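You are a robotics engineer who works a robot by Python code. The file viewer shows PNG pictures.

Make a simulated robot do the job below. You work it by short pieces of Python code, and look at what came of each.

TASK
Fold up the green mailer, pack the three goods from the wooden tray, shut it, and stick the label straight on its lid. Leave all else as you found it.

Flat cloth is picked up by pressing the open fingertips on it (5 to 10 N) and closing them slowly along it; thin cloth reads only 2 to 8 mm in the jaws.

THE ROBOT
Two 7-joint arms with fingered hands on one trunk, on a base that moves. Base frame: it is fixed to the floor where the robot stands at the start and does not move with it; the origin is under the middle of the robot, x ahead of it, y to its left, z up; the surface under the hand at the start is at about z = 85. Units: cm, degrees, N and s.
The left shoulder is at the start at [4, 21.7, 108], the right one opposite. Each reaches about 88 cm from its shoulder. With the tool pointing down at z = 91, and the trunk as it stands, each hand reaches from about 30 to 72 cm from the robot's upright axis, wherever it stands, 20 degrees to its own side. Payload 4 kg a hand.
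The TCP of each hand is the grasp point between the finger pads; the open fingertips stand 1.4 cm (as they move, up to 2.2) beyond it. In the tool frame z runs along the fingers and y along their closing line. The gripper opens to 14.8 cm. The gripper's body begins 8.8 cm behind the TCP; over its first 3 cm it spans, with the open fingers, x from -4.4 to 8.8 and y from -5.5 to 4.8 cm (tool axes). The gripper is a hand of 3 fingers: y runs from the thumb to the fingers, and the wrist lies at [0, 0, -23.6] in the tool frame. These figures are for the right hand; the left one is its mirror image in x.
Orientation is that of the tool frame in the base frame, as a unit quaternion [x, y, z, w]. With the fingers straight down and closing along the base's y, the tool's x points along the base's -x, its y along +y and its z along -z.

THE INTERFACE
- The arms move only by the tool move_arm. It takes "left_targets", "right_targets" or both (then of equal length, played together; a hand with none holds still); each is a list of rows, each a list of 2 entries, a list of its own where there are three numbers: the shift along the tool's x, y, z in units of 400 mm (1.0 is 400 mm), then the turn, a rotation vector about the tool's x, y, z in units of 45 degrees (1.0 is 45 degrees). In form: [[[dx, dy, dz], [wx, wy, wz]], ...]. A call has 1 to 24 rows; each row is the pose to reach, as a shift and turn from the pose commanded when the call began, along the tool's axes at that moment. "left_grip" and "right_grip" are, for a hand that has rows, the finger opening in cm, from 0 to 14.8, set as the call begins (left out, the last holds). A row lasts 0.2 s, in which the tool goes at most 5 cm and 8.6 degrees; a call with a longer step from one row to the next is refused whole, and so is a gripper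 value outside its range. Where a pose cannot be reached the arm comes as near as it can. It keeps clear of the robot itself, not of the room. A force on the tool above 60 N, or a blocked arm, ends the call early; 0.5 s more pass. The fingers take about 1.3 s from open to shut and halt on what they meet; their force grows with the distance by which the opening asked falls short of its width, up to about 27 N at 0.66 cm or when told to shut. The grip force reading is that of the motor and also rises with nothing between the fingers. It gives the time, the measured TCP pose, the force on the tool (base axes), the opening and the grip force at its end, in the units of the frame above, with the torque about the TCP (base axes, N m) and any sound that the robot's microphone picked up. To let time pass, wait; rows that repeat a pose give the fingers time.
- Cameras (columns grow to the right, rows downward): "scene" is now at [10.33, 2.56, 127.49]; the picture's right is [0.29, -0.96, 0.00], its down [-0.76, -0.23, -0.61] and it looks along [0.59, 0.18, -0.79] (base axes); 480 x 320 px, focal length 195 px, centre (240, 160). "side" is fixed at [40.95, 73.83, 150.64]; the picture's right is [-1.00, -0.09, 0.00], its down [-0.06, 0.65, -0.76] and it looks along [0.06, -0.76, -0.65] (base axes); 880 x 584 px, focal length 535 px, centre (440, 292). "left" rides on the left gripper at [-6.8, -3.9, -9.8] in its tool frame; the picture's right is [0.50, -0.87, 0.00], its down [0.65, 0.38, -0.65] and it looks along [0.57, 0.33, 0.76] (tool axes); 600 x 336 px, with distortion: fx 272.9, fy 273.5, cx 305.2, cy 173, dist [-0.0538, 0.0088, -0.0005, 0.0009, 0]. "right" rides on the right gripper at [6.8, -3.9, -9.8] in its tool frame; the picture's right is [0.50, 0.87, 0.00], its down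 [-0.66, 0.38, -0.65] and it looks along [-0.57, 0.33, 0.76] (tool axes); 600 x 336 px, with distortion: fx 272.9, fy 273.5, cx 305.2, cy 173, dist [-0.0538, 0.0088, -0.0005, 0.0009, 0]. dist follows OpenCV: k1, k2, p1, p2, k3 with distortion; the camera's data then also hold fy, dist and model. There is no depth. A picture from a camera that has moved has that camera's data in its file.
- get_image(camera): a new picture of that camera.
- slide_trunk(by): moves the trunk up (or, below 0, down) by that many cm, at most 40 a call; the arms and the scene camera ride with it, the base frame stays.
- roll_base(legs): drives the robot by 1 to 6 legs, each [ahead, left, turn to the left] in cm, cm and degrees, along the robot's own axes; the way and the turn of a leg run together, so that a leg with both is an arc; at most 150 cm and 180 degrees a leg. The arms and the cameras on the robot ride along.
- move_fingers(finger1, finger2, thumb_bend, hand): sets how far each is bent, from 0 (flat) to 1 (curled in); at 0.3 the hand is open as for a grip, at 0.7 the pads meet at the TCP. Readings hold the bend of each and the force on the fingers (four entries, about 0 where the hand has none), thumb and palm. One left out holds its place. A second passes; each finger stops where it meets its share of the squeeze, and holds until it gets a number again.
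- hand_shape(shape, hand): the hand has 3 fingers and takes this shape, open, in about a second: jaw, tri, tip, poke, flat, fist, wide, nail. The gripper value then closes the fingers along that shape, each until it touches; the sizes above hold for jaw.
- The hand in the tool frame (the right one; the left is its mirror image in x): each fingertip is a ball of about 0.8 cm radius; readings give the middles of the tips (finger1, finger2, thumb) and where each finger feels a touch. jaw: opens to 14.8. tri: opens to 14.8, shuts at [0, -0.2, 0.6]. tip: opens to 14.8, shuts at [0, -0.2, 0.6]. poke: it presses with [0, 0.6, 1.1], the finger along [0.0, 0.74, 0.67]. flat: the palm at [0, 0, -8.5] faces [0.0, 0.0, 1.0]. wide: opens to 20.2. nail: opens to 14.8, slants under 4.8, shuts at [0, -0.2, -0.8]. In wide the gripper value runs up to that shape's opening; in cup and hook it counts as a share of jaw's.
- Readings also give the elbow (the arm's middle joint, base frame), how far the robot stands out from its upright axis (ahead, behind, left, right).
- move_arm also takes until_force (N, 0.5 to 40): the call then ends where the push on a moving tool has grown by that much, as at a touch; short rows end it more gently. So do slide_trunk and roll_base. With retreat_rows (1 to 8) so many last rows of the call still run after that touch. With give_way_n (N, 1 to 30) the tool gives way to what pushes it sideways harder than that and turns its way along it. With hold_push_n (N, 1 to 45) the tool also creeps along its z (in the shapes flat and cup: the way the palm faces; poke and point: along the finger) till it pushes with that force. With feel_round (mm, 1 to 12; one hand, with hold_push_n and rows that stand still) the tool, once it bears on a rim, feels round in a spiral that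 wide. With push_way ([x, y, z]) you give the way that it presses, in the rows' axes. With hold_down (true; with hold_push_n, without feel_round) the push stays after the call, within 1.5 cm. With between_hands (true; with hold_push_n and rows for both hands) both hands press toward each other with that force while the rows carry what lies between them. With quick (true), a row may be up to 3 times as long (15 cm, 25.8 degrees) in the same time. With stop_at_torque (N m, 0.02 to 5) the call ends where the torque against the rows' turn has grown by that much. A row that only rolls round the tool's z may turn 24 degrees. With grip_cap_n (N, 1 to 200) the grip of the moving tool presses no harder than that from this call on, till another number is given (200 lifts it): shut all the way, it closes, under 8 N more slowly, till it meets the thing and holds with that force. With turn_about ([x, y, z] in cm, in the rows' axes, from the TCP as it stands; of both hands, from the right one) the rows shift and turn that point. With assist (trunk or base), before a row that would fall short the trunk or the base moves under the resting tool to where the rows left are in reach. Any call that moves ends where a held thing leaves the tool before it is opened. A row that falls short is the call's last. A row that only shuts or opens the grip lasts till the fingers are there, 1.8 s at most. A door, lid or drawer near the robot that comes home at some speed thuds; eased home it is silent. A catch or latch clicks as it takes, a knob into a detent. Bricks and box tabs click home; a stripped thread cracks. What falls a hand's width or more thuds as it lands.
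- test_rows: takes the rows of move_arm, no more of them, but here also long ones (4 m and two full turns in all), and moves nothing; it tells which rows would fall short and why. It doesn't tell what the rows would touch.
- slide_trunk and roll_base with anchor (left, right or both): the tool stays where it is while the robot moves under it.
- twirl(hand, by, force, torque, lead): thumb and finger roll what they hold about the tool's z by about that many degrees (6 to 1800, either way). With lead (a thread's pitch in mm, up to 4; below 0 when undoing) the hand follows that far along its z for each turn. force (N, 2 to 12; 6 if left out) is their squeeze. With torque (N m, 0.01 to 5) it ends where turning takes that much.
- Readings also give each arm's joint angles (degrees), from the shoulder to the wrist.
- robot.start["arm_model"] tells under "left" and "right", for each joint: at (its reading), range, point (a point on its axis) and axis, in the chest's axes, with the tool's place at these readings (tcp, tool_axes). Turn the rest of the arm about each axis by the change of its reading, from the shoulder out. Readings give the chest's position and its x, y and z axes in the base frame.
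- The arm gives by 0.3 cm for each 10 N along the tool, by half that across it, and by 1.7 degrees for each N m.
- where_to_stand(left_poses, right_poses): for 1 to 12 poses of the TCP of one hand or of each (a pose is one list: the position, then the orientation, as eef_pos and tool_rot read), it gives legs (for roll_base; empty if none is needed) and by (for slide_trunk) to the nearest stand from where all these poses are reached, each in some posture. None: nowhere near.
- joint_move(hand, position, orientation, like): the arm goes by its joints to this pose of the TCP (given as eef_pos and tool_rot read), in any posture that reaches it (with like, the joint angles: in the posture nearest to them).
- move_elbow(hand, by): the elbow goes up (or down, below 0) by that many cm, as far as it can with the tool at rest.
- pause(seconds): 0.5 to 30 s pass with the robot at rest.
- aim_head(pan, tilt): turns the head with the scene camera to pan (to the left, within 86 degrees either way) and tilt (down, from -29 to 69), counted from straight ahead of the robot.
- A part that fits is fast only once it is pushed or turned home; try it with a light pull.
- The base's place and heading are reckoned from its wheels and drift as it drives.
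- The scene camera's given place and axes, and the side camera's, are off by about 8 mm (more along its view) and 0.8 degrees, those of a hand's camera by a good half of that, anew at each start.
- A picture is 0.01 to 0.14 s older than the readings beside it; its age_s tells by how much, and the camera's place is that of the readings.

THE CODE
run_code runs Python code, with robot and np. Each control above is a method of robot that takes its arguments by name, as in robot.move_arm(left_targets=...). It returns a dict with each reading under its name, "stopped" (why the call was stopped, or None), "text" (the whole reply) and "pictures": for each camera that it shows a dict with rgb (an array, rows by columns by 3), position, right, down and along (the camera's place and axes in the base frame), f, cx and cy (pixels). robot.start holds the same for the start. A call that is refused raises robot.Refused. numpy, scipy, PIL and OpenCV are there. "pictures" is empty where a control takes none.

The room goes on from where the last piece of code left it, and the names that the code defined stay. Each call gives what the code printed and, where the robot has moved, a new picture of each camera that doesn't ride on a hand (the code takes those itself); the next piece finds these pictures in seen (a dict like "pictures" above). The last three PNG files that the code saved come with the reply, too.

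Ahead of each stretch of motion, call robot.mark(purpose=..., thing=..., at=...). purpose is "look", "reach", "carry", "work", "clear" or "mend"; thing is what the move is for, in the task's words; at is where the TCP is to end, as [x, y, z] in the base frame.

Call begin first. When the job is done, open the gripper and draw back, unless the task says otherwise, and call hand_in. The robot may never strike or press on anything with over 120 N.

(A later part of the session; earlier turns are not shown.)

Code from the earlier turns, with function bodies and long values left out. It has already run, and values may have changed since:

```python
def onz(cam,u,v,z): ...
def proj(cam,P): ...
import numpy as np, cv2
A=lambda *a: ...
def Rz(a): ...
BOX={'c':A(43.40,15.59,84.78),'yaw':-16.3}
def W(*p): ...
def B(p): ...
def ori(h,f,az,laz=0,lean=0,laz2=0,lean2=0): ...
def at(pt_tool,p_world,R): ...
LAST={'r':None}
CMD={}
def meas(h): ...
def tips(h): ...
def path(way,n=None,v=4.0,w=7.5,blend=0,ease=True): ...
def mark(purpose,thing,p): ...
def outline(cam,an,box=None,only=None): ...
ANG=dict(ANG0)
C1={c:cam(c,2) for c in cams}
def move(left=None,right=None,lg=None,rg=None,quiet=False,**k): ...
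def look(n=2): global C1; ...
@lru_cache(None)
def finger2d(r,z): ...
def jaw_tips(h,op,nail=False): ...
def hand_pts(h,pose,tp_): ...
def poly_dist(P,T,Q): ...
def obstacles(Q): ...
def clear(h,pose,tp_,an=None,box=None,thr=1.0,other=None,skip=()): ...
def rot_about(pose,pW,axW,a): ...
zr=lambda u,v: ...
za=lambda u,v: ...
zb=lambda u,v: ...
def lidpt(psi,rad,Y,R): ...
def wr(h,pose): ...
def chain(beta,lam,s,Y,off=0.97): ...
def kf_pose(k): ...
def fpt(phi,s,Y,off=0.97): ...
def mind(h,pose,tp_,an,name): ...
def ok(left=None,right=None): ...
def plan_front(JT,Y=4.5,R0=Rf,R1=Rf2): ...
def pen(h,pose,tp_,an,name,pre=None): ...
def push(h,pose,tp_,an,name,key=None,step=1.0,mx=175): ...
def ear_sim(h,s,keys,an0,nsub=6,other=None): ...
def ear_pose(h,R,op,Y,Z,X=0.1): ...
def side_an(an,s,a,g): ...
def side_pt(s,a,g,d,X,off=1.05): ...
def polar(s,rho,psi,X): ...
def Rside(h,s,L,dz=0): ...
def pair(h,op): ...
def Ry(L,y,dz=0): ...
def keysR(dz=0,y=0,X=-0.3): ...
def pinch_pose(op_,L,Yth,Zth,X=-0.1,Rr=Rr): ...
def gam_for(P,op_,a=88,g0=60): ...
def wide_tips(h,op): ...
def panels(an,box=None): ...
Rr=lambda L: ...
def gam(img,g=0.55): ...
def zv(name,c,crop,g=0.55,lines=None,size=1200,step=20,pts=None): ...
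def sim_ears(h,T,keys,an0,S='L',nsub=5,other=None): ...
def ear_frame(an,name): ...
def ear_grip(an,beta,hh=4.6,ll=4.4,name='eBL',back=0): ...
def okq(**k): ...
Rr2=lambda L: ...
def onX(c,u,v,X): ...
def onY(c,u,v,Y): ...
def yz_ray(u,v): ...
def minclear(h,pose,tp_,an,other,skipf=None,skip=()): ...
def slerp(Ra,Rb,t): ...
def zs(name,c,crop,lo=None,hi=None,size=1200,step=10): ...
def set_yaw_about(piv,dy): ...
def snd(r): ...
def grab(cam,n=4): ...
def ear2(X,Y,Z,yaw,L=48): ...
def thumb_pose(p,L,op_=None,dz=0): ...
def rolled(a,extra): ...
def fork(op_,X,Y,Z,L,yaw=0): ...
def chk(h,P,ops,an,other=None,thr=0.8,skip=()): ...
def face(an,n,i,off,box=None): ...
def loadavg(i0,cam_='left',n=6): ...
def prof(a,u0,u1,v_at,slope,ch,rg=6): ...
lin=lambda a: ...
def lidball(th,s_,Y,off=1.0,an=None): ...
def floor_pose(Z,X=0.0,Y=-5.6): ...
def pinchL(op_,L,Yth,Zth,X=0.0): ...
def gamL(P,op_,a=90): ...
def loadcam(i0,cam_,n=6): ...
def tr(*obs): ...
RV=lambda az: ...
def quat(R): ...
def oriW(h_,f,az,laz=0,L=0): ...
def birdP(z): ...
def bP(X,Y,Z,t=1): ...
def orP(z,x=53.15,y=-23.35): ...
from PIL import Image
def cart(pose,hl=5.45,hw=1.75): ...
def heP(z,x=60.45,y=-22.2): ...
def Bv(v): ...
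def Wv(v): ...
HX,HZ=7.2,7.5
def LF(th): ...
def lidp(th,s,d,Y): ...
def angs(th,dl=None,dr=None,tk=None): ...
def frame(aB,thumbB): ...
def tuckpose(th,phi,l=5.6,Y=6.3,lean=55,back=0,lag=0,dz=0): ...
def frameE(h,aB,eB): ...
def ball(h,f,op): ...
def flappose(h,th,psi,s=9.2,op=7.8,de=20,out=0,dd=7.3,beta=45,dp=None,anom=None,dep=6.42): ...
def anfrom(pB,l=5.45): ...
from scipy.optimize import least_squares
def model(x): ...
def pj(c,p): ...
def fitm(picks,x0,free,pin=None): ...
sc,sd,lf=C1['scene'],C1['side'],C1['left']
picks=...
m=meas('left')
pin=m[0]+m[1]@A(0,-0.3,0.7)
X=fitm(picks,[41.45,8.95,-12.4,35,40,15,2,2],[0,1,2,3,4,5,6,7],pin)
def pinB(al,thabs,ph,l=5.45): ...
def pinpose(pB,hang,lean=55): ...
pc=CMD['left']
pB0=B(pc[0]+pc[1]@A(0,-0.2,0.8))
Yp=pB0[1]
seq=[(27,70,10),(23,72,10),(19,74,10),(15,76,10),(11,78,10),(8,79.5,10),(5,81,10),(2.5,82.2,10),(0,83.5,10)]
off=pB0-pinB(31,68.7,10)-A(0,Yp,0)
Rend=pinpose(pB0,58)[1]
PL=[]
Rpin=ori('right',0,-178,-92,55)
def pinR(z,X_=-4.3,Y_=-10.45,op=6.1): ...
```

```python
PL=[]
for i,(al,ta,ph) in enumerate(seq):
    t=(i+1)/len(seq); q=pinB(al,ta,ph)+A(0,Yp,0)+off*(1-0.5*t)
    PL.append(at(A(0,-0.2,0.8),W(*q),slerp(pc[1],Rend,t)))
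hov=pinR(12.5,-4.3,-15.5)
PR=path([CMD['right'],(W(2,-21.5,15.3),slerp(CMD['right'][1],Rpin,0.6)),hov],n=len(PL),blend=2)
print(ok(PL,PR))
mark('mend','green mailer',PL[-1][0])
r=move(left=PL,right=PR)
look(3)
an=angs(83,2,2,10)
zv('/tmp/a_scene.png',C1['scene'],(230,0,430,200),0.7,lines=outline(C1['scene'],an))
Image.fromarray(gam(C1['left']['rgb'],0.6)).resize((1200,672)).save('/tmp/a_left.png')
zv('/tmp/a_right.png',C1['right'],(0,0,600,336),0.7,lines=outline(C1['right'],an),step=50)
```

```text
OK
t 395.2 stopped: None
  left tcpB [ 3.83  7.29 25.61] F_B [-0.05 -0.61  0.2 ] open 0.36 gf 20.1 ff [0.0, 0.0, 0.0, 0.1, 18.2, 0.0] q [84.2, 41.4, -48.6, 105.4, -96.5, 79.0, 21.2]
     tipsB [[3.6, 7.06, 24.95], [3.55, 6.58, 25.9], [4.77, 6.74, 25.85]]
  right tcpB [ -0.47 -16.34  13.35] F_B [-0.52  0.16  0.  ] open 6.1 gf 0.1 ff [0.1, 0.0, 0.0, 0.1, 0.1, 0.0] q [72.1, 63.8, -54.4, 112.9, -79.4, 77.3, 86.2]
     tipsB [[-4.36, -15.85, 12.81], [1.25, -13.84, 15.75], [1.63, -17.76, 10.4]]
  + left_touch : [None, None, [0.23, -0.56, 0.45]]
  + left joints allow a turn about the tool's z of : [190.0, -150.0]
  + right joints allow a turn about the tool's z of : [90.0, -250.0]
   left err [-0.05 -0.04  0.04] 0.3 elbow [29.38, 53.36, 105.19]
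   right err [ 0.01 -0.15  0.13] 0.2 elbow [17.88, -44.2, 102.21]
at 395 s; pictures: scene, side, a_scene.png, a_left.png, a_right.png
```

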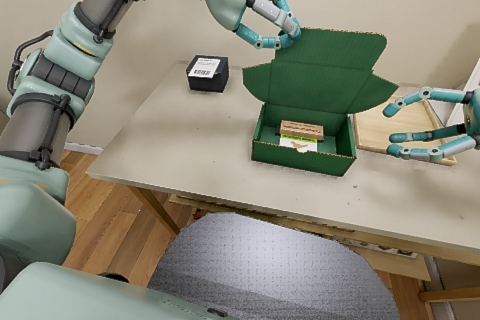

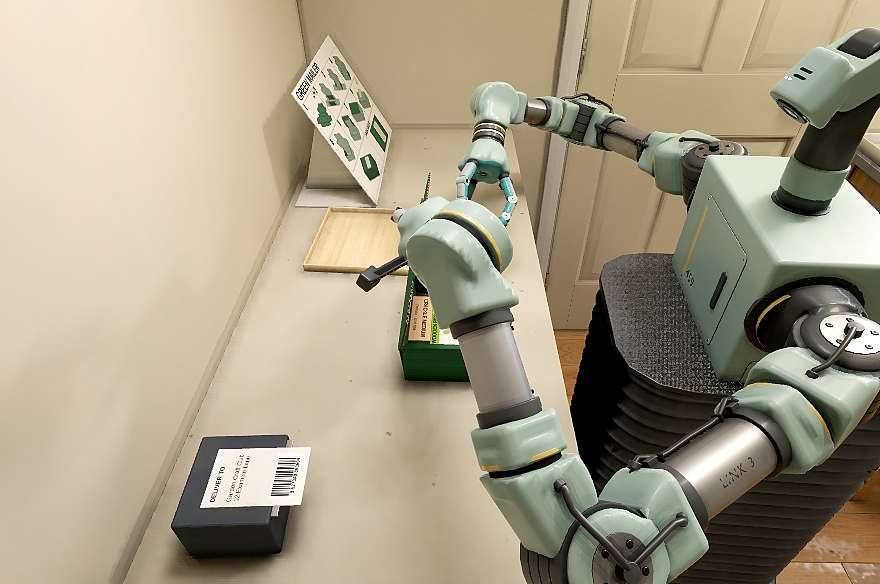

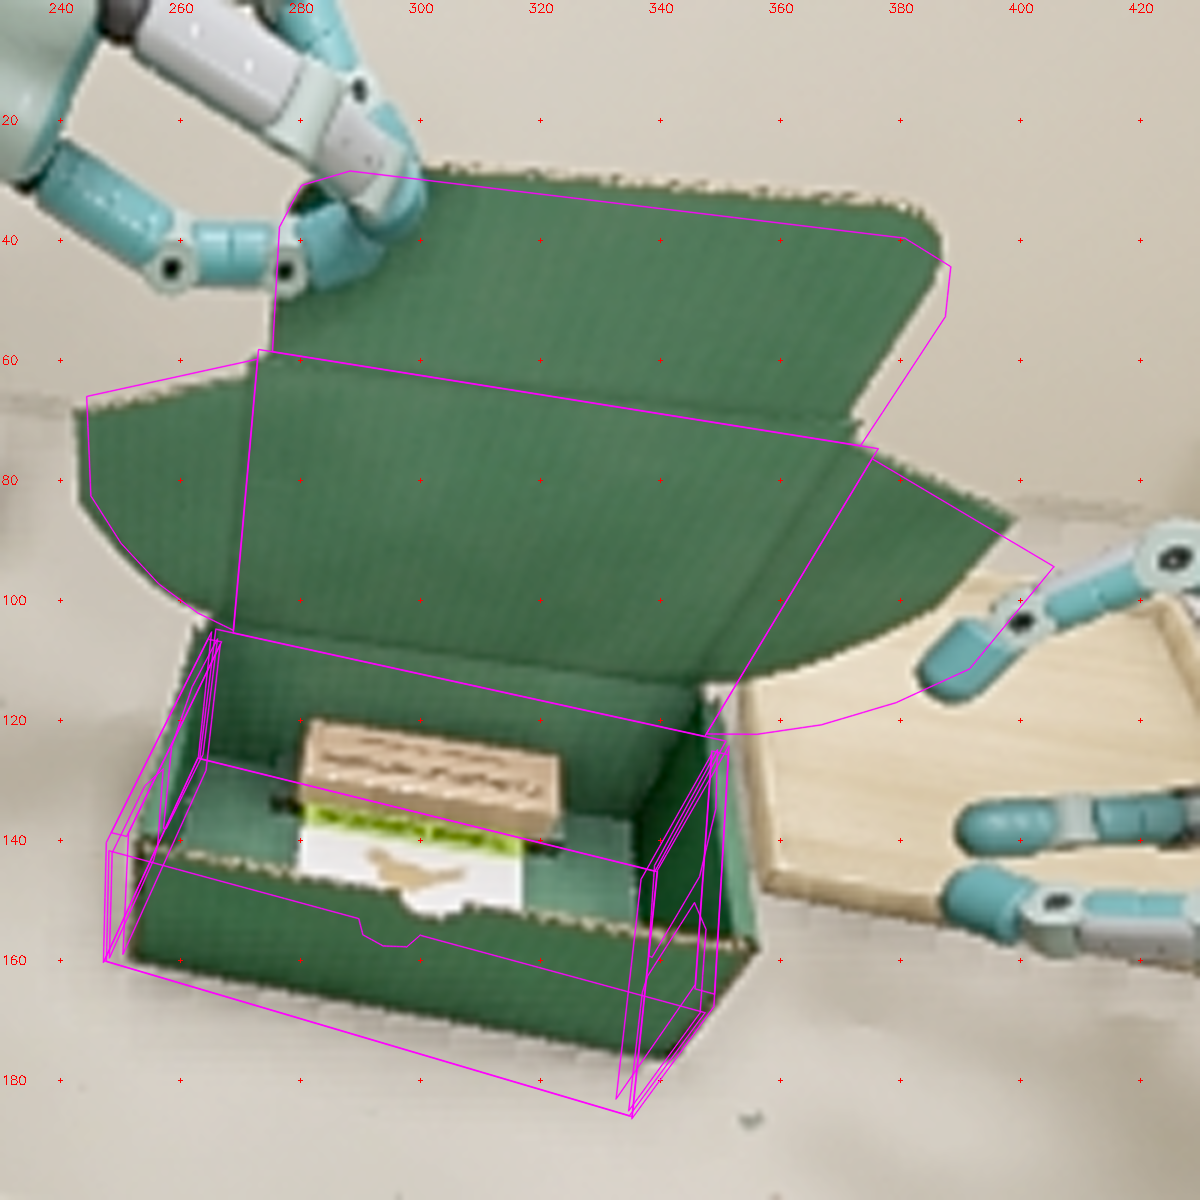

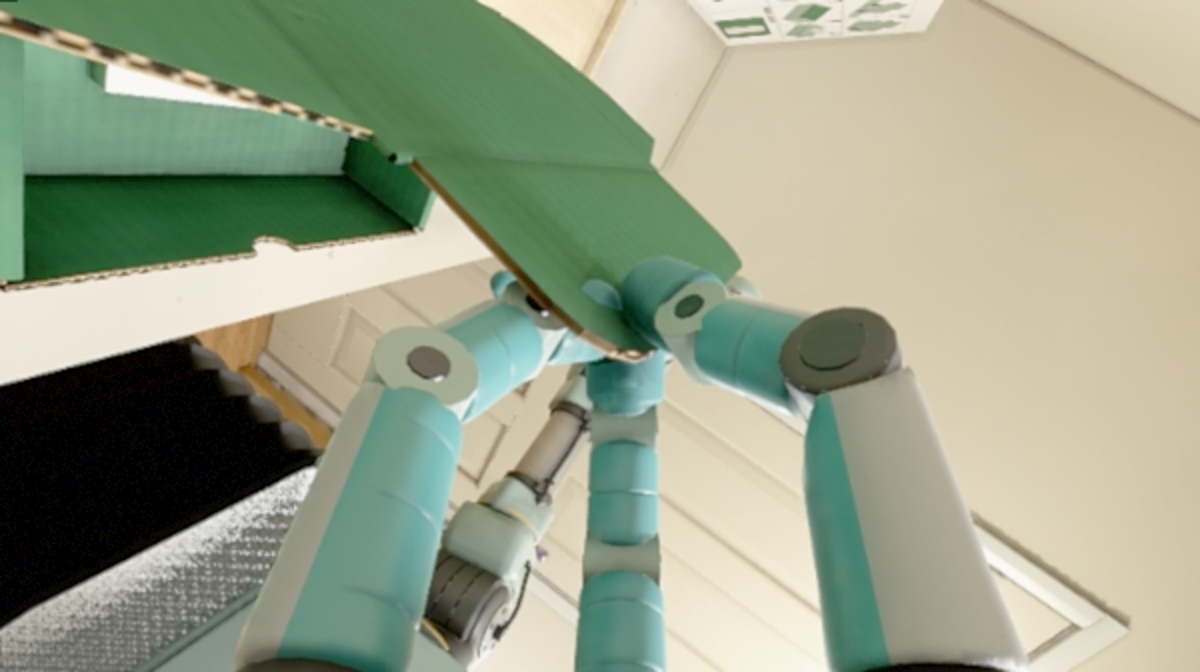

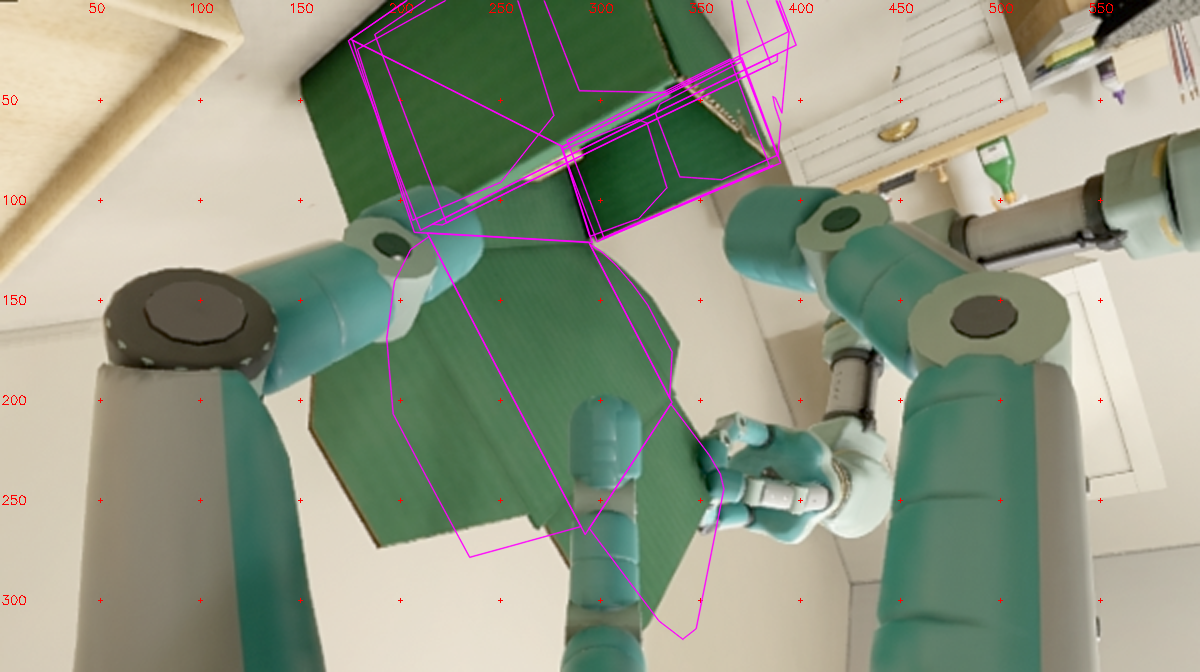

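```python
zv('/tmp/a_scene.png',C1['scene'],(235,20,415,190),0.7,step=10)
zv('/tmp/a_side.png',C1['side'],(370,250,490,400),0.6,step=10)
zv('/tmp/a_right.png',C1['right'],(120,0,420,290),0.6,step=20)
```

```text
at 395 s; pictures: a_scene.png, a_side.png, a_right.png
```

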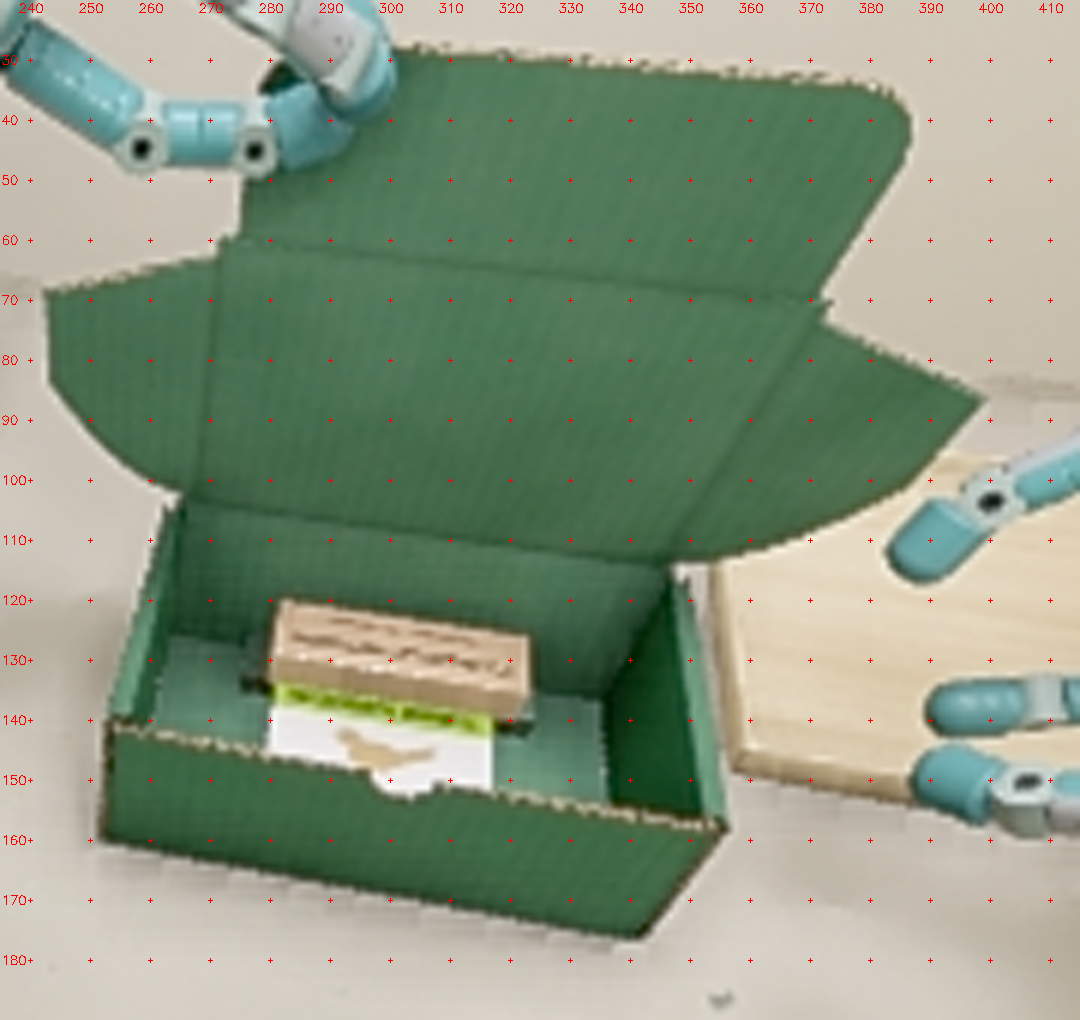

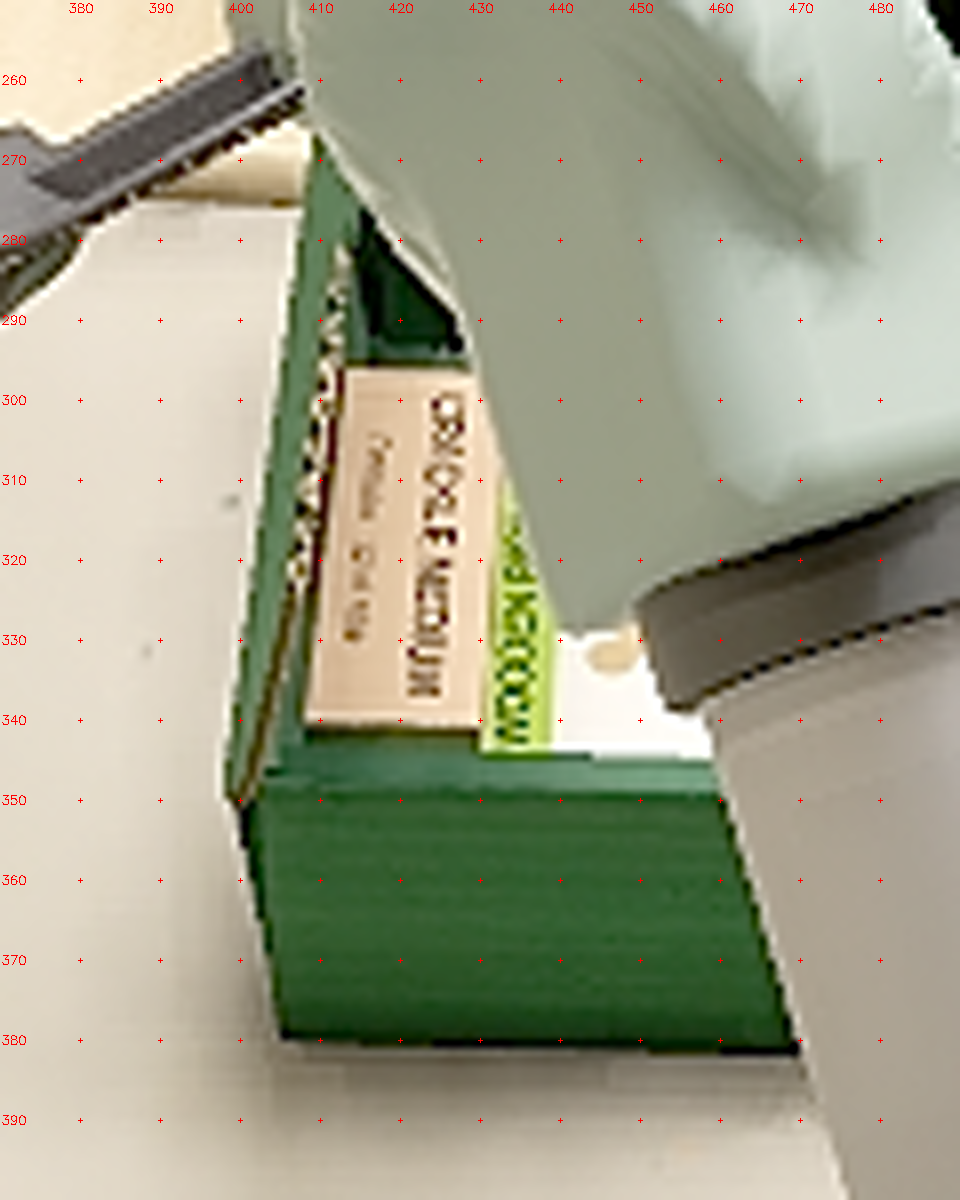

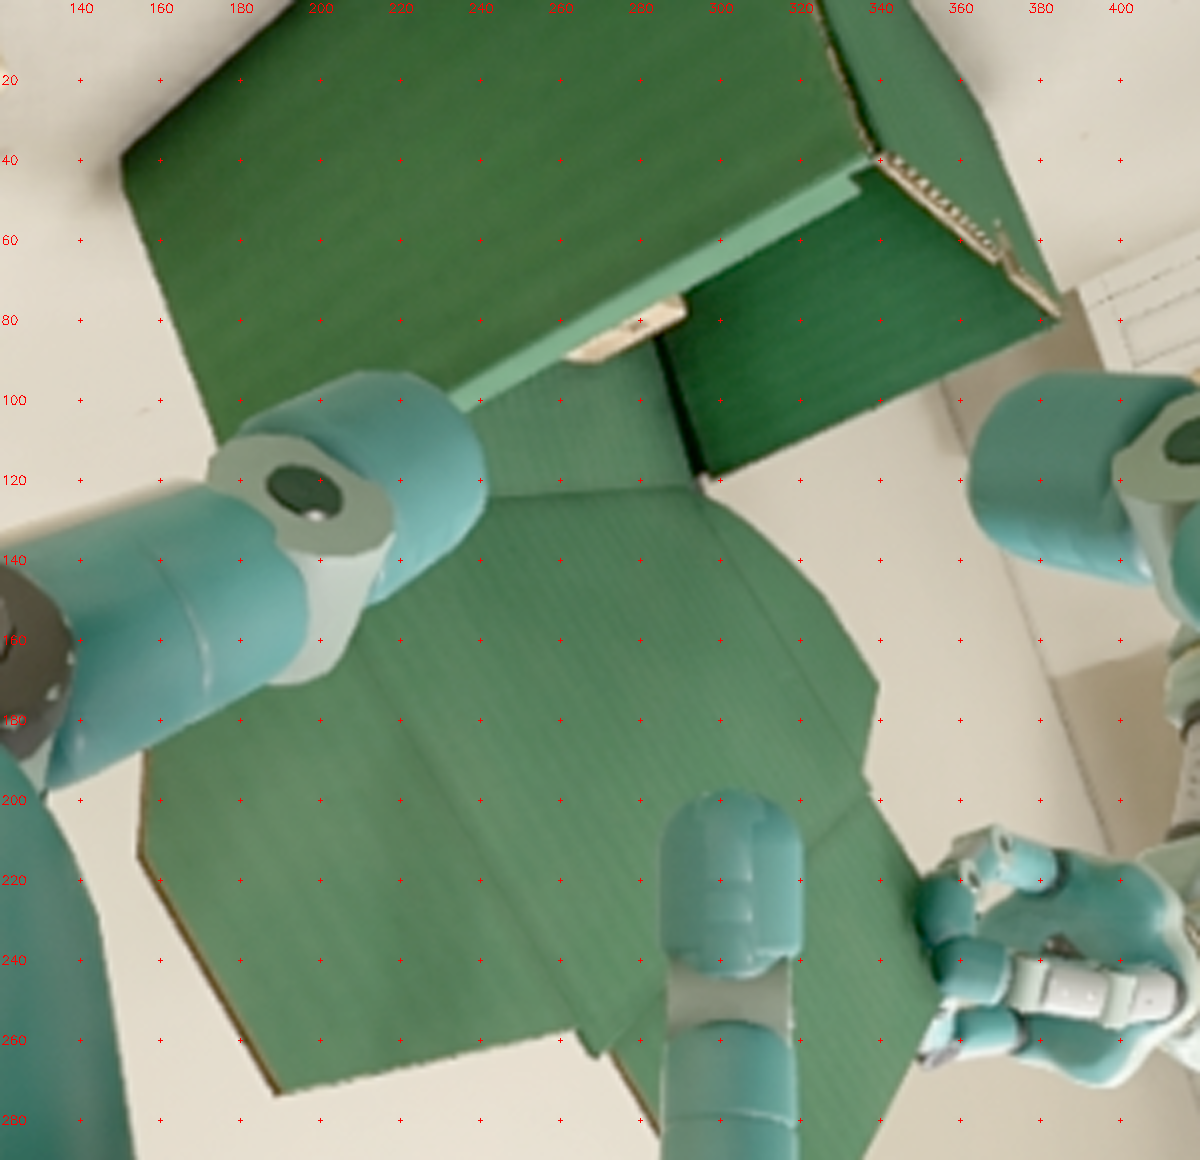

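```python
sc,sd,lf,rt=C1['scene'],C1['side'],C1['left'],C1['right']
picks=[(sc,'ftopL',(252.5,140.5)),(sc,'ftopR',(356,157.5)),(sc,'fbotL',(251.5,160)),(sc,'fbotR',(342,176.3)),(sc,'flL',(242.5,68.5)),(sc,'flR',(399,86.3)),(sc,'lidcR',(373.5,70)),(sc,'lidcL',(271.3,59.7)),(sc,'ttR',(385,36.5)),
(sd,'bbotL',(405.3,380)),(lf,'lidcL',(195,79)),(lf,'flR',(327,70)),(lf,'ftopR',(210,115)),
(rt,'bbotR',(150,39.5)),(rt,'ftopR',(339,39)),(rt,'ftopL',(385,79.5)),(rt,'flR',(189.5,273.5)),(rt,'fl2R',(154.5,214)),(rt,'lidcR',(269,264)),(rt,'flL',(339.7,171.5)),(rt,'lidcL',(338,198.5))]
m=meas('left'); pin=m[0]+m[1]@A(0,-0.3,0.7)
X=fitm(picks,[44,7,3,0,80,10,2,2],[0,1,2,3,4,5,6,7])
X=fitm(picks,[44,7,3,0,80,10,2,2],[0,1,2,4,5,6,7])
BOX['c']=A(X[0],X[1],85.); BOX['yaw']=float(X[2])
print('pin',B(pin),B(model(X)['pin']), anfrom(B(pin),5.2))
print([B(t).round(1) for t in tips('right')])
```

```text
x [44.69  7.37  2.76  1.2  76.96 -5.85 -0.89  0.87] res [0.24, -0.0, -0.18, -0.11, 0.21, 0.14, -0.1, 0.06, -0.17, -0.06, 0.2, -0.2, -0.16, -0.02, -0.07, 0.1, -0.02, 0.01, -0.09, -0.08, 0.05, -0.18, 0.06, 0.3, -0.06, -0.09, -0.14, 0.15, -0.01, 0.2, 0.17, 0.17, 0.29, 0.51, 0.21, 0.35, 0.11, 0.31, 0.15, 0.24, 0.15, -0.07]
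x [44.85  7.36  2.82  0.   78.12 -5.75 -0.99  1.07] res [0.25, 0.2, -0.31, 0.08, 0.24, 0.2, -0.23, 0.08, -0.17, -0.07, 0.21, -0.19, -0.16, -0.03, -0.07, 0.1, -0.01, 0.0, -0.24, -0.08, 0.06, -0.17, 0.06, 0.3, -0.27, -0.28, -0.27, 0.26, -0.15, -0.09, 0.06, -0.13, 0.29, 0.51, 0.21, 0.35, 0.1, 0.32, 0.16, 0.24, 0.17, -0.06]
pin [ 3.31  6.6  25.43] [ 3.94  6.2  25.64] (np.float64(77.75717493788254), np.float64(0.0))
[array([ -8.3, -14.6,  12.8]), array([ -2.5, -13.3,  15.7]), array([ -2.7, -17.3,  10.4])]
at 395 s; pictures: none, as the robot has not moved
```

```python
ANG['dL']=0.;ANG['dR']=1.;ANG['tuck']=0.;ANG['lid']=180-78-ANG['Bk']
for yw,L_,op in ((-10,55,6.1),(-20,55,6.1),(-28,55,6.1),(-20,45,6.1)):
    Rpin=ori('right',0,-178+yw,-92+yw,L_)
    p=pinR(8.3,-4.6,-10.45,op); print(yw,L_,round(wr('right',p),1),[B(p[0]+p[1]@ball('right',f,op)).round(1) for f in range(3)],clear('right',p,wide_tips('right',op),angs(66,0,1,2),thr=1.8,skip=('eFR','eBR','iR')))
print(CMD['right'][1].round(2), Bv(-CMD['right'][1][:,2]))
```

```text
-10 55 42.7 [array([ -4.6, -10.4,   8.3]), array([ 1.3, -9.5, 11.4]), array([  0.9, -13.3,   5.9])] f0_tip/sR -0.1 f0_tip/oR -0.1 f0_dist/sR 0.1 f0_dist/oR 0.1 f1_mid/dR 0.6 f1_prox/dR 0.9 f0_dist/F 1.3 f0_tip/F 1.6 f1_mid/lid 1.7 f1_dist/dR 1.7 f0_mid/oR 1.7 f0_mid/sR 1.7 f1_dist/lid 1.7
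-20 55 39.3 [array([ -4.6, -10.4,   8.3]), array([  1.3, -10.5,  11.4]), array([  0.3, -14.2,   5.9])] f0_tip/sR -0.1 f0_tip/oR -0.1 f0_dist/sR 0.1 f0_dist/oR 0.1 f1_mid/dR 1.0 f0_dist/F 1.2 f0_mid/oR 1.5 f0_tip/F 1.5 f1_prox/dR 1.6 f0_mid/sR 1.6 f1_dist/dR 1.7
-28 55 36.5 [array([ -4.6, -10.4,   8.3]), array([  1.3, -11.4,  11.4]), array([ -0.2, -14.9,   5.9])] f0_tip/sR -0.1 f0_tip/oR -0.1 f0_dist/sR 0.1 f0_dist/oR 0.1 f0_dist/F 1.1 f0_mid/oR 1.4 f0_mid/sR 1.5 f0_tip/F 1.5 f1_mid/dR 1.5
-20 45 39.8 [array([ -4.6, -10.4,   8.3]), array([  1.5, -10.1,  10.9]), array([  0.2, -14.6,   6.2])] f0_tip/sR -0.1 f0_tip/oR -0.1 f0_dist/sR 0.2 f0_dist/oR 0.2 f1_mid/dR 0.6 f1_prox/dR 1.0 f0_dist/F 1.3 f0_tip/F 1.6 f1_dist/dR 1.6 f1_mid/lid 1.7 f0_mid/oR 1.7 f1_dist/lid 1.7 f0_mid/sR 1.8
[[-0.86 -0.5   0.1 ]
 [-0.22  0.54  0.81]
 [-0.46  0.68 -0.57]] [-0.14 -0.81  0.57]
at 395 s; pictures: none, as the robot has not moved
```

```python
for uv in [(233,96),(330,41.5),(238,102.5),(333,48)]: print('rt',B(onz(rt,*uv,92.45)).round(2))
for uv in [(349.8,118),(355.5,154),(347,117),(351.7,154)]: print('sc',B(onz(sc,*uv,92.45)).round(2))
print(B(A(*rt['position'])))
Rpin=ori('right',0,-200,-114,55)
goal=pinR(9.4,-4.8,-10.5)
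P=path([CMD['right'],pinR(11.2,-5.2,-11.3),goal],v=3,blend=1)
print(len(P),ok(right=P)); chk('right',P,[6.1]*len(P),ANG,thr=1.2)
```

```text
rt [  0.59 -11.65   7.45]
rt [ -6.56 -11.48   7.45]
rt [ 1.53 -9.99  7.45]
rt [ -6.34 -10.28   7.45]
sc [  5.94 -10.98   7.45]
sc [ -5.96 -10.95   7.45]
sc [  6.19 -10.35   7.45]
sc [ -6.13 -10.17   7.45]
[ -9.8  -26.8   12.88]
4 OK
0 [ -3.9 -15.   12.9] 6.1 wr 41.0 
1 [ -2.8 -14.1  12.4] 6.1 wr 39.6 
2 [ -1.8 -13.1  11.3] 6.1 wr 38.5 
3 [ -1.5 -12.6  10.1] 6.1 wr 38.5 f0_tip/sR 1.0 f0_tip/oR 1.0 f0_tip/iR 1.1
at 395 s; pictures: scene, side
```

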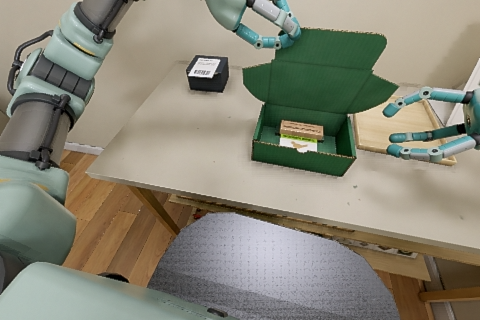

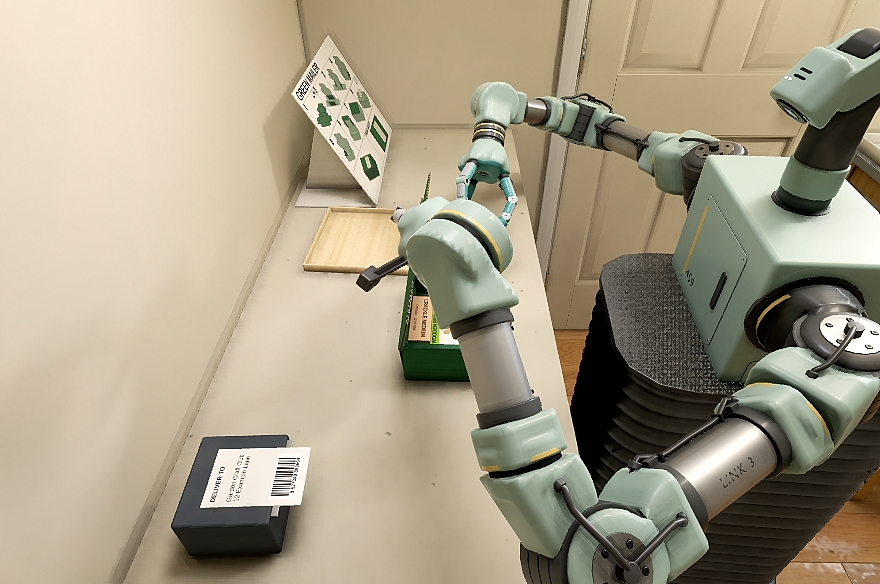

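```python
mark('reach','right wall of the mailer (to hold it down)',pinR(8.3,-4.8,-10.5)[0])
r=move(right=P,quiet=True)
P=[pinR(z,-4.8,-10.5) for z in (9.0,8.7,8.45,8.25,8.05,7.85,7.65)]
r=move(right=P,until_force=7)
print(B(meas('right')[0]+meas('right')[1]@ball('right',0,6.1)))
look(2)
zv('/tmp/a_scene.png',C1['scene'],(235,20,415,190),0.7,lines=outline(C1['scene'],ANG))
zv('/tmp/a_right.png',C1['right'],(0,0,600,336),0.7,lines=outline(C1['right'],ANG),step=50)
```

```text
t 398.6 stopped: None
  right tcpB [ -1.49 -12.84   8.86] F_B [-0.73 -0.66  4.8 ] open 6.16 gf 0.1 ff [5.0, 0.0, 0.0, 0.1, 0.0, 0.0] q [67.2, 62.0, -57.5, 120.0, -94.4, 61.2, 111.6]
     tipsB [[-4.88, -10.85, 8.59], [1.06, -11.16, 11.25], [-0.08, -14.94, 5.9]]
  + left_touch : [None, None, [0.24, -0.56, 0.48]]
  + right_touch : [[3.45, 1.79, 1.46], None, None]
  + right joints allow a turn about the tool's z of : [60.0, -280.0]
   right err [ 0.03 -0.26  0.49] 0.3 elbow [18.77, -43.4, 100.27]
[ -4.78 -10.78   8.16]
at 399 s; pictures: scene, side, a_scene.png, a_right.png
```

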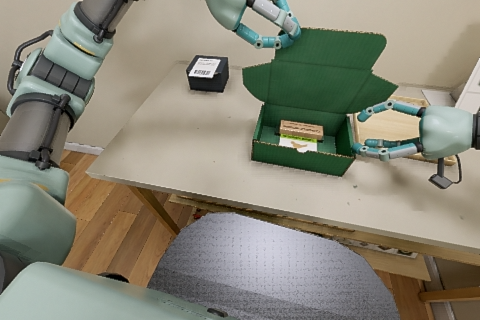

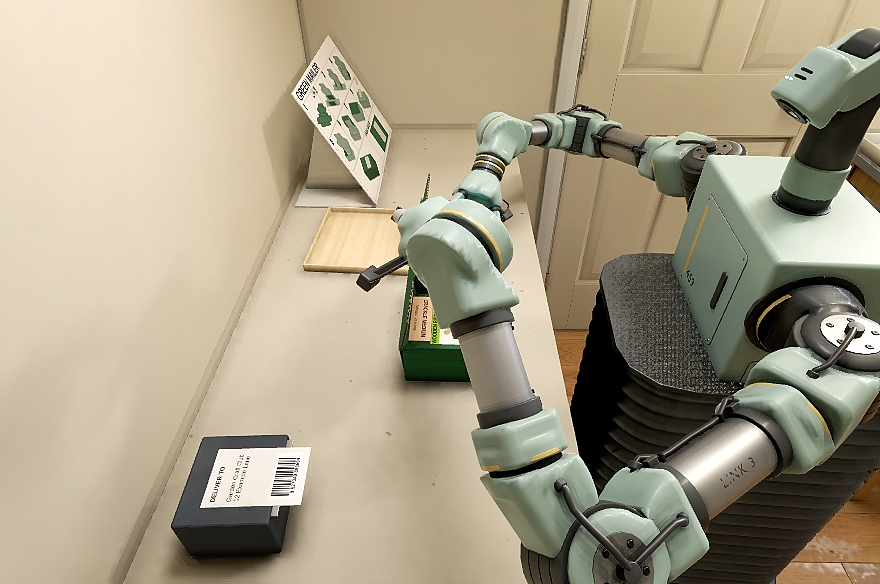

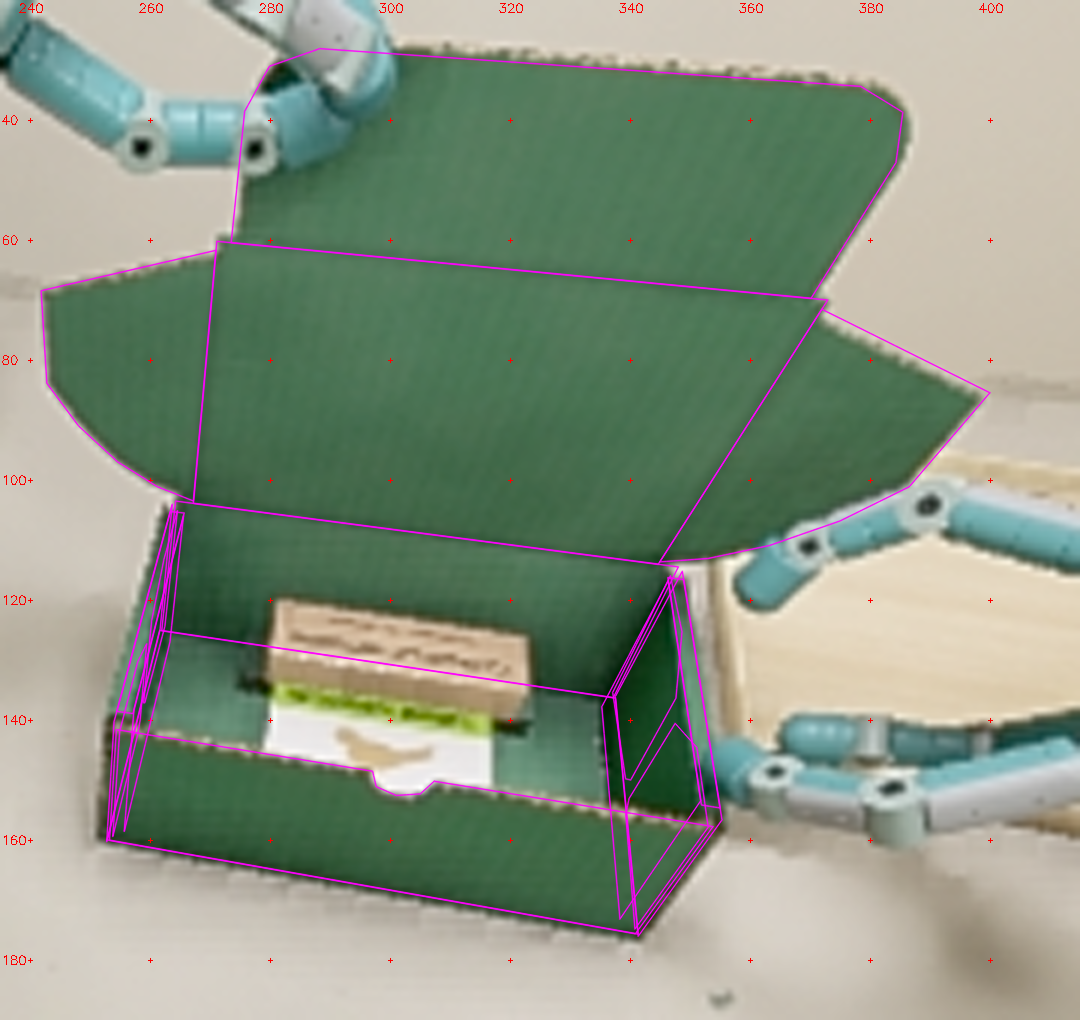

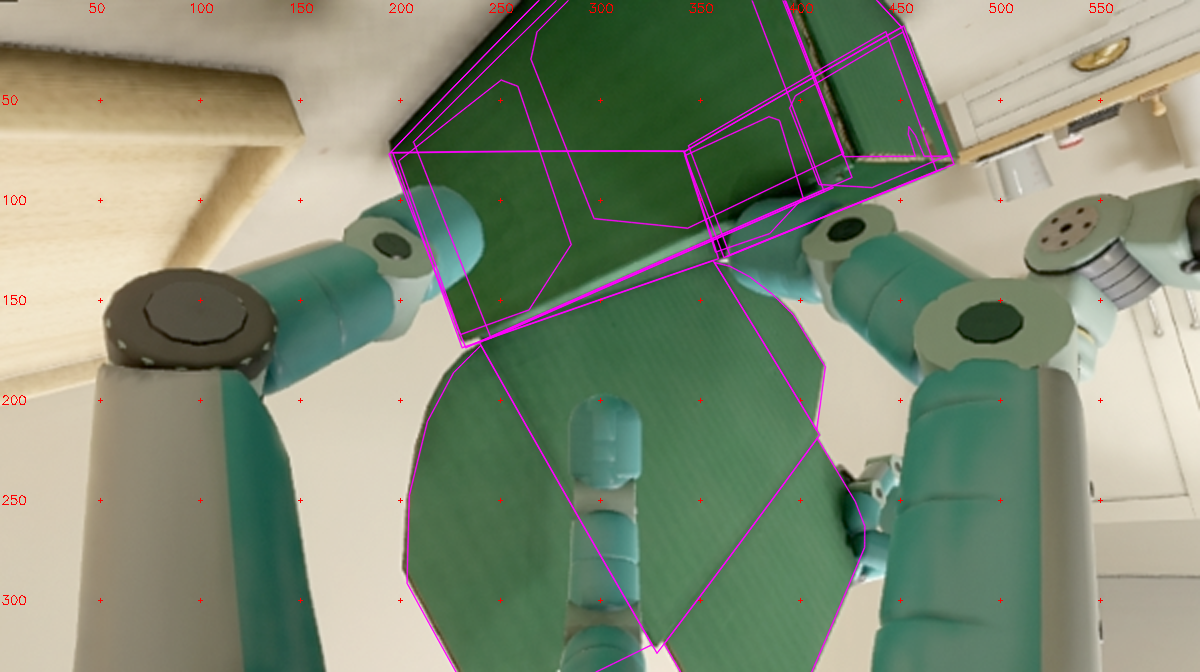

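```python
m=meas('right'); print('touch',B(m[0]+m[1]@A(3.45,1.79,1.46)))
pc=CMD['left']; pB0=B(pc[0]+pc[1]@A(0,-0.2,0.8)); print(pB0)
Yp=pB0[1]
def pin2(th,ph,l=5.3): return lidp(th,13,0,Yp)+l*LF(th-ph)[1]
print(pin2(78,0))
seq=[(74.5,1,58),(71,2,57),(70,8,55),(70.5,16,52),(71.5,24,48),(73,32,44)]
PL=[]
for i,(th,ph,ha) in enumerate(seq):
    q=pin2(th,ph)+A(0,0,-0.15*min(1,max(0,(i-1)/2))); PL.append(at(A(0,-0.2,0.8),W(*q),slerp(pc[1],pinpose(q,ha)[1],min(1,(i+1)/4)))); print(q.round(2))
PR=[pinR(7.45,-4.8,-10.4),pinR(7.3,-4.8,-10.3)]+[pinR(7.3,-4.8,-10.3)]*4
mark('work','tuck flap of the mailer',pinpose(pin2(78,105),-10)[0])
r=move(left=PL,right=PR,until_force=18)
look(2)
m=meas('left'); pB=B(m[0]+m[1]@A(0,-0.2,0.8)); print(pB,anfrom(pB,5.3))
th_,ph_=anfrom(pB,5.3); an=angs(th_,None,None,ph_)
zv('/tmp/a_scene.png',C1['scene'],(235,20,415,190),0.7,lines=outline(C1['scene'],an))
zv('/tmp/a_left.png',C1['left'],(0,0,600,336),0.7,lines=outline(C1['left'],an,only=['lid','tuck','dL','dR','F']),step=50)
```

```text
touch [ -4.64 -10.42   7.67]
[ 3.3   6.56 25.28]
[ 3.4   6.56 25.4 ]
[ 2.22  6.56 25.11]
[ 1.07  6.56 24.74]
[ 0.27  6.56 24.32]
[-0.22  6.56 23.92]
[-0.51  6.56 23.59]
[-0.6   6.56 23.26]
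t 401.2 stopped: None
  left tcpB [-1.41  7.4  24.04] F_B [-4.48  2.62  7.9 ] open 0.36 gf 19.8 ff [0.0, 31.3, 0.1, 0.0, 21.9, 0.0] q [79.1, 47.9, -47.5, 128.7, -115.9, 68.2, 42.0]
     tipsB [[-1.38, 7.19, 23.42], [-1.7, 6.63, 24.17], [-0.39, 6.9, 24.6]]
  right tcpB [ -1.36 -12.68   8.82] F_B [ 0.33 -1.42 13.5 ] open 6.14 gf 0.0 ff [13.2, 0.1, 0.0, 0.0, 0.0, 0.0] q [67.0, 61.6, -57.5, 119.4, -94.1, 61.0, 111.4]
     tipsB [[-4.75, -10.82, 8.35], [1.2, -11.04, 11.21], [0.03, -14.76, 5.83]]
  + left_touch : [None, [0.53, -0.12, 0.78], [0.11, -0.69, 0.53]]
  + right_touch : [[3.54, 1.6, 1.51], None, None]
  + left joints allow a turn about the tool's z of : [230.0, -170.0]
  + right joints allow a turn about the tool's z of : [60.0, -280.0]
   left err [-0.34  0.19  0.61] 0.6 elbow [26.31, 56.39, 103.09]
   right err [ 0.16 -0.31  0.8 ] 0.8 elbow [18.88, -43.36, 99.91]
[-0.94  6.75 23.87] (np.float64(64.97577790886888), np.float64(4.8915457180738455))
at 401 s; pictures: scene, side, a_scene.png, a_left.png
```

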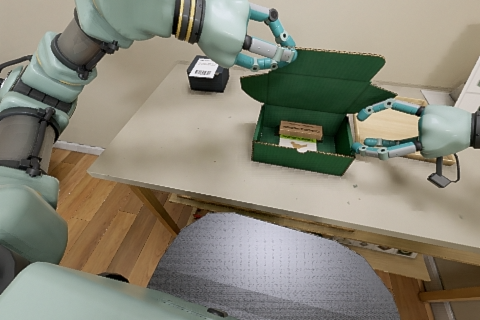

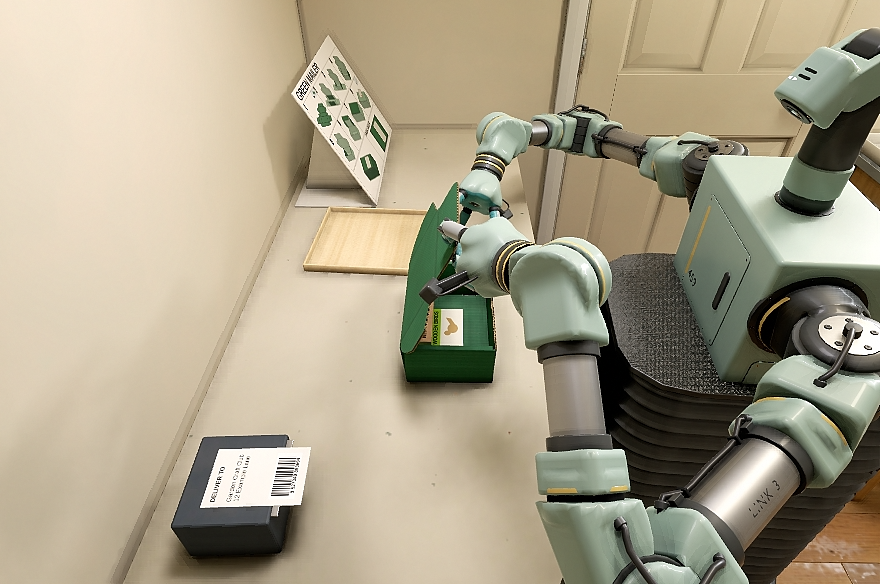

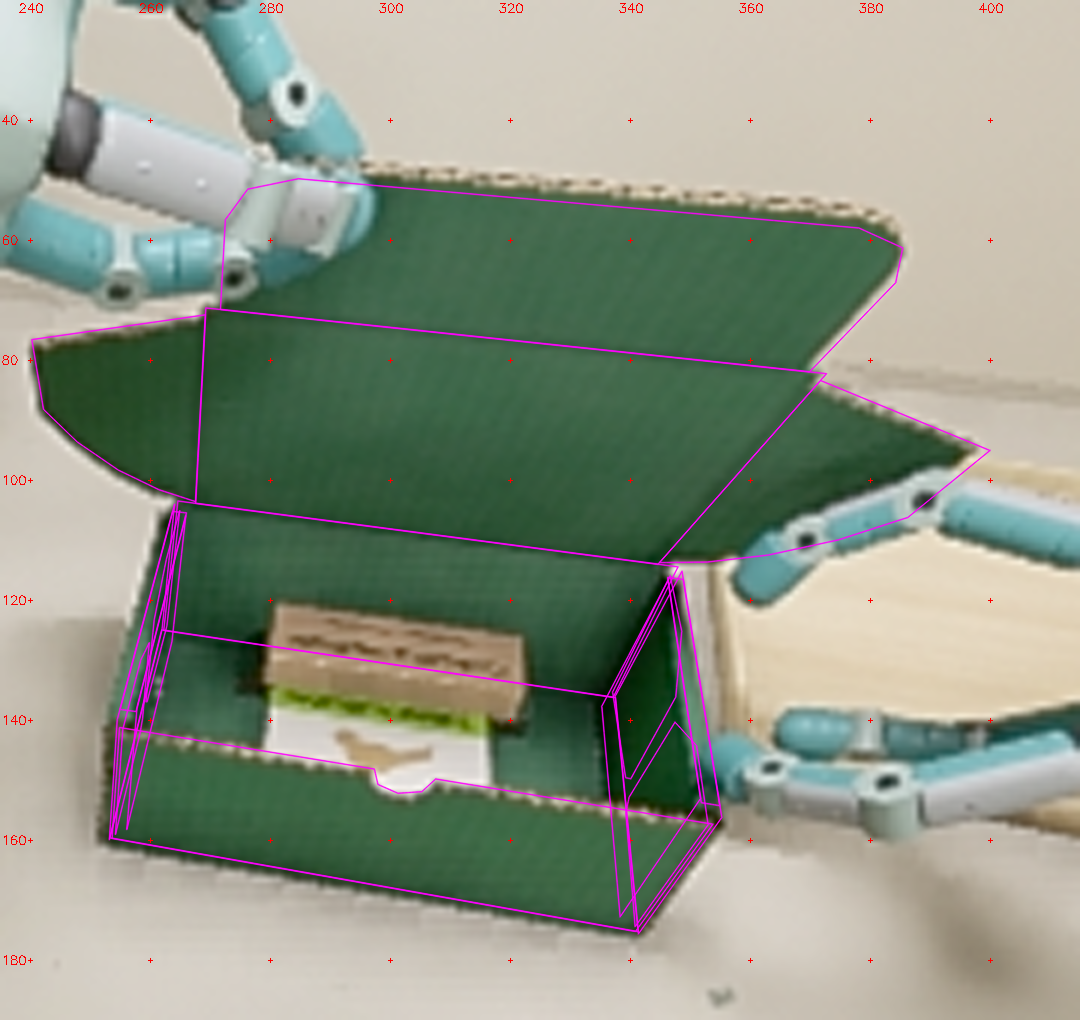

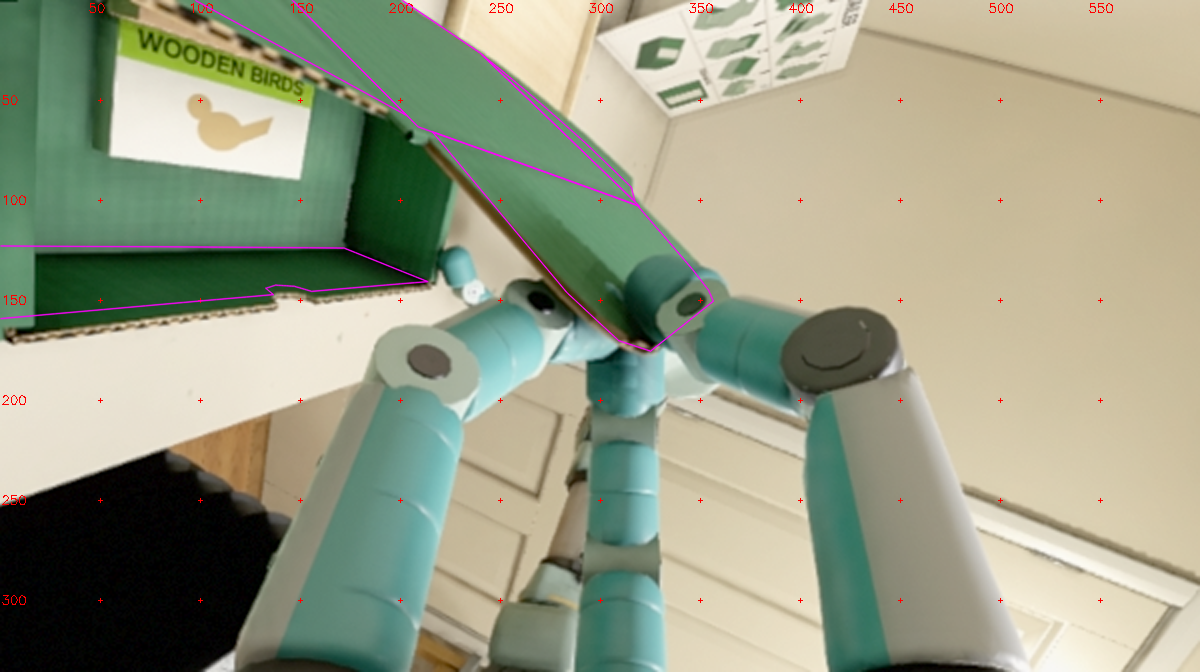

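```python
print(B(CMD['right'][0]),B(PR[-1][0]),B(CMD['left'][0]),B(PL[-1][0]))
CMD['right']=PR[-1]; CMD['left']=PL[-1]
def chord(g,D): return A(HX-D*np.cos(np.radians(g)),Yp,HZ+D*np.sin(np.radians(g)))
PL=[]
for g,D,ha in [(63.7,17.3,39),(63.7,17.0,33),(63.7,16.7,27),(63.5,16.4,21)]:
    q=chord(g,D); PL.append(pinpose(q,ha)); print(q.round(2),np.round(anfrom(q,5.3),1))
r=move(left=PL,until_force=14)
look(2)
m=meas('left'); pB=B(m[0]+m[1]@A(0,-0.2,0.8)); print(pB,anfrom(pB,5.3))
th_,ph_=anfrom(pB,5.3); an=angs(th_,None,None,ph_)
zv('/tmp/a_scene.png',C1['scene'],(235,20,415,190),0.7,lines=outline(C1['scene'],an))
zv('/tmp/a_left.png',C1['left'],(0,0,600,336),0.7,lines=outline(C1['left'],an,only=['lid','tuck','dL','dR','F']),step=50)
```

```text
[ -1.36 -12.68   8.82] [ -1.52 -12.37   8.02] [-1.07  7.21 23.43] [-1.07  7.21 23.43]
[-0.47  6.56 23.01] [75.6 42.1]
[-0.33  6.56 22.74] [77.1 48.2]
[-0.2   6.56 22.47] [78.5 53.6]
[-0.12  6.56 22.18] [79.5 58.6]
t 402.7 stopped: None
  left tcpB [-1.18  7.49 23.1 ] F_B [-7.29  4.36 16.2 ] open 0.42 gf 20.1 ff [0.0, 30.5, 0.1, 0.0, 21.9, 0.0] q [69.6, 50.7, -47.6, 137.2, -135.8, 55.8, 39.1]
     tipsB [[-1.35, 7.32, 22.93], [-1.6, 6.59, 23.72], [-0.24, 6.93, 24.35]]
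  + left_touch : [None, [0.93, -0.71, 0.87], [0.28, -1.14, 0.46]]
  + right_touch : [[3.51, 1.45, 1.57], None, None]
  + left joints allow a turn about the tool's z of : [260.0, -190.0]
   left err [-0.56  0.28  0.95] 1.4 elbow [24.61, 57.46, 99.46]
[-0.68  6.83 23.14] (np.float64(73.81472591213723), np.float64(37.279191048474125))
at 403 s; pictures: scene, side, a_scene.png, a_left.png
```

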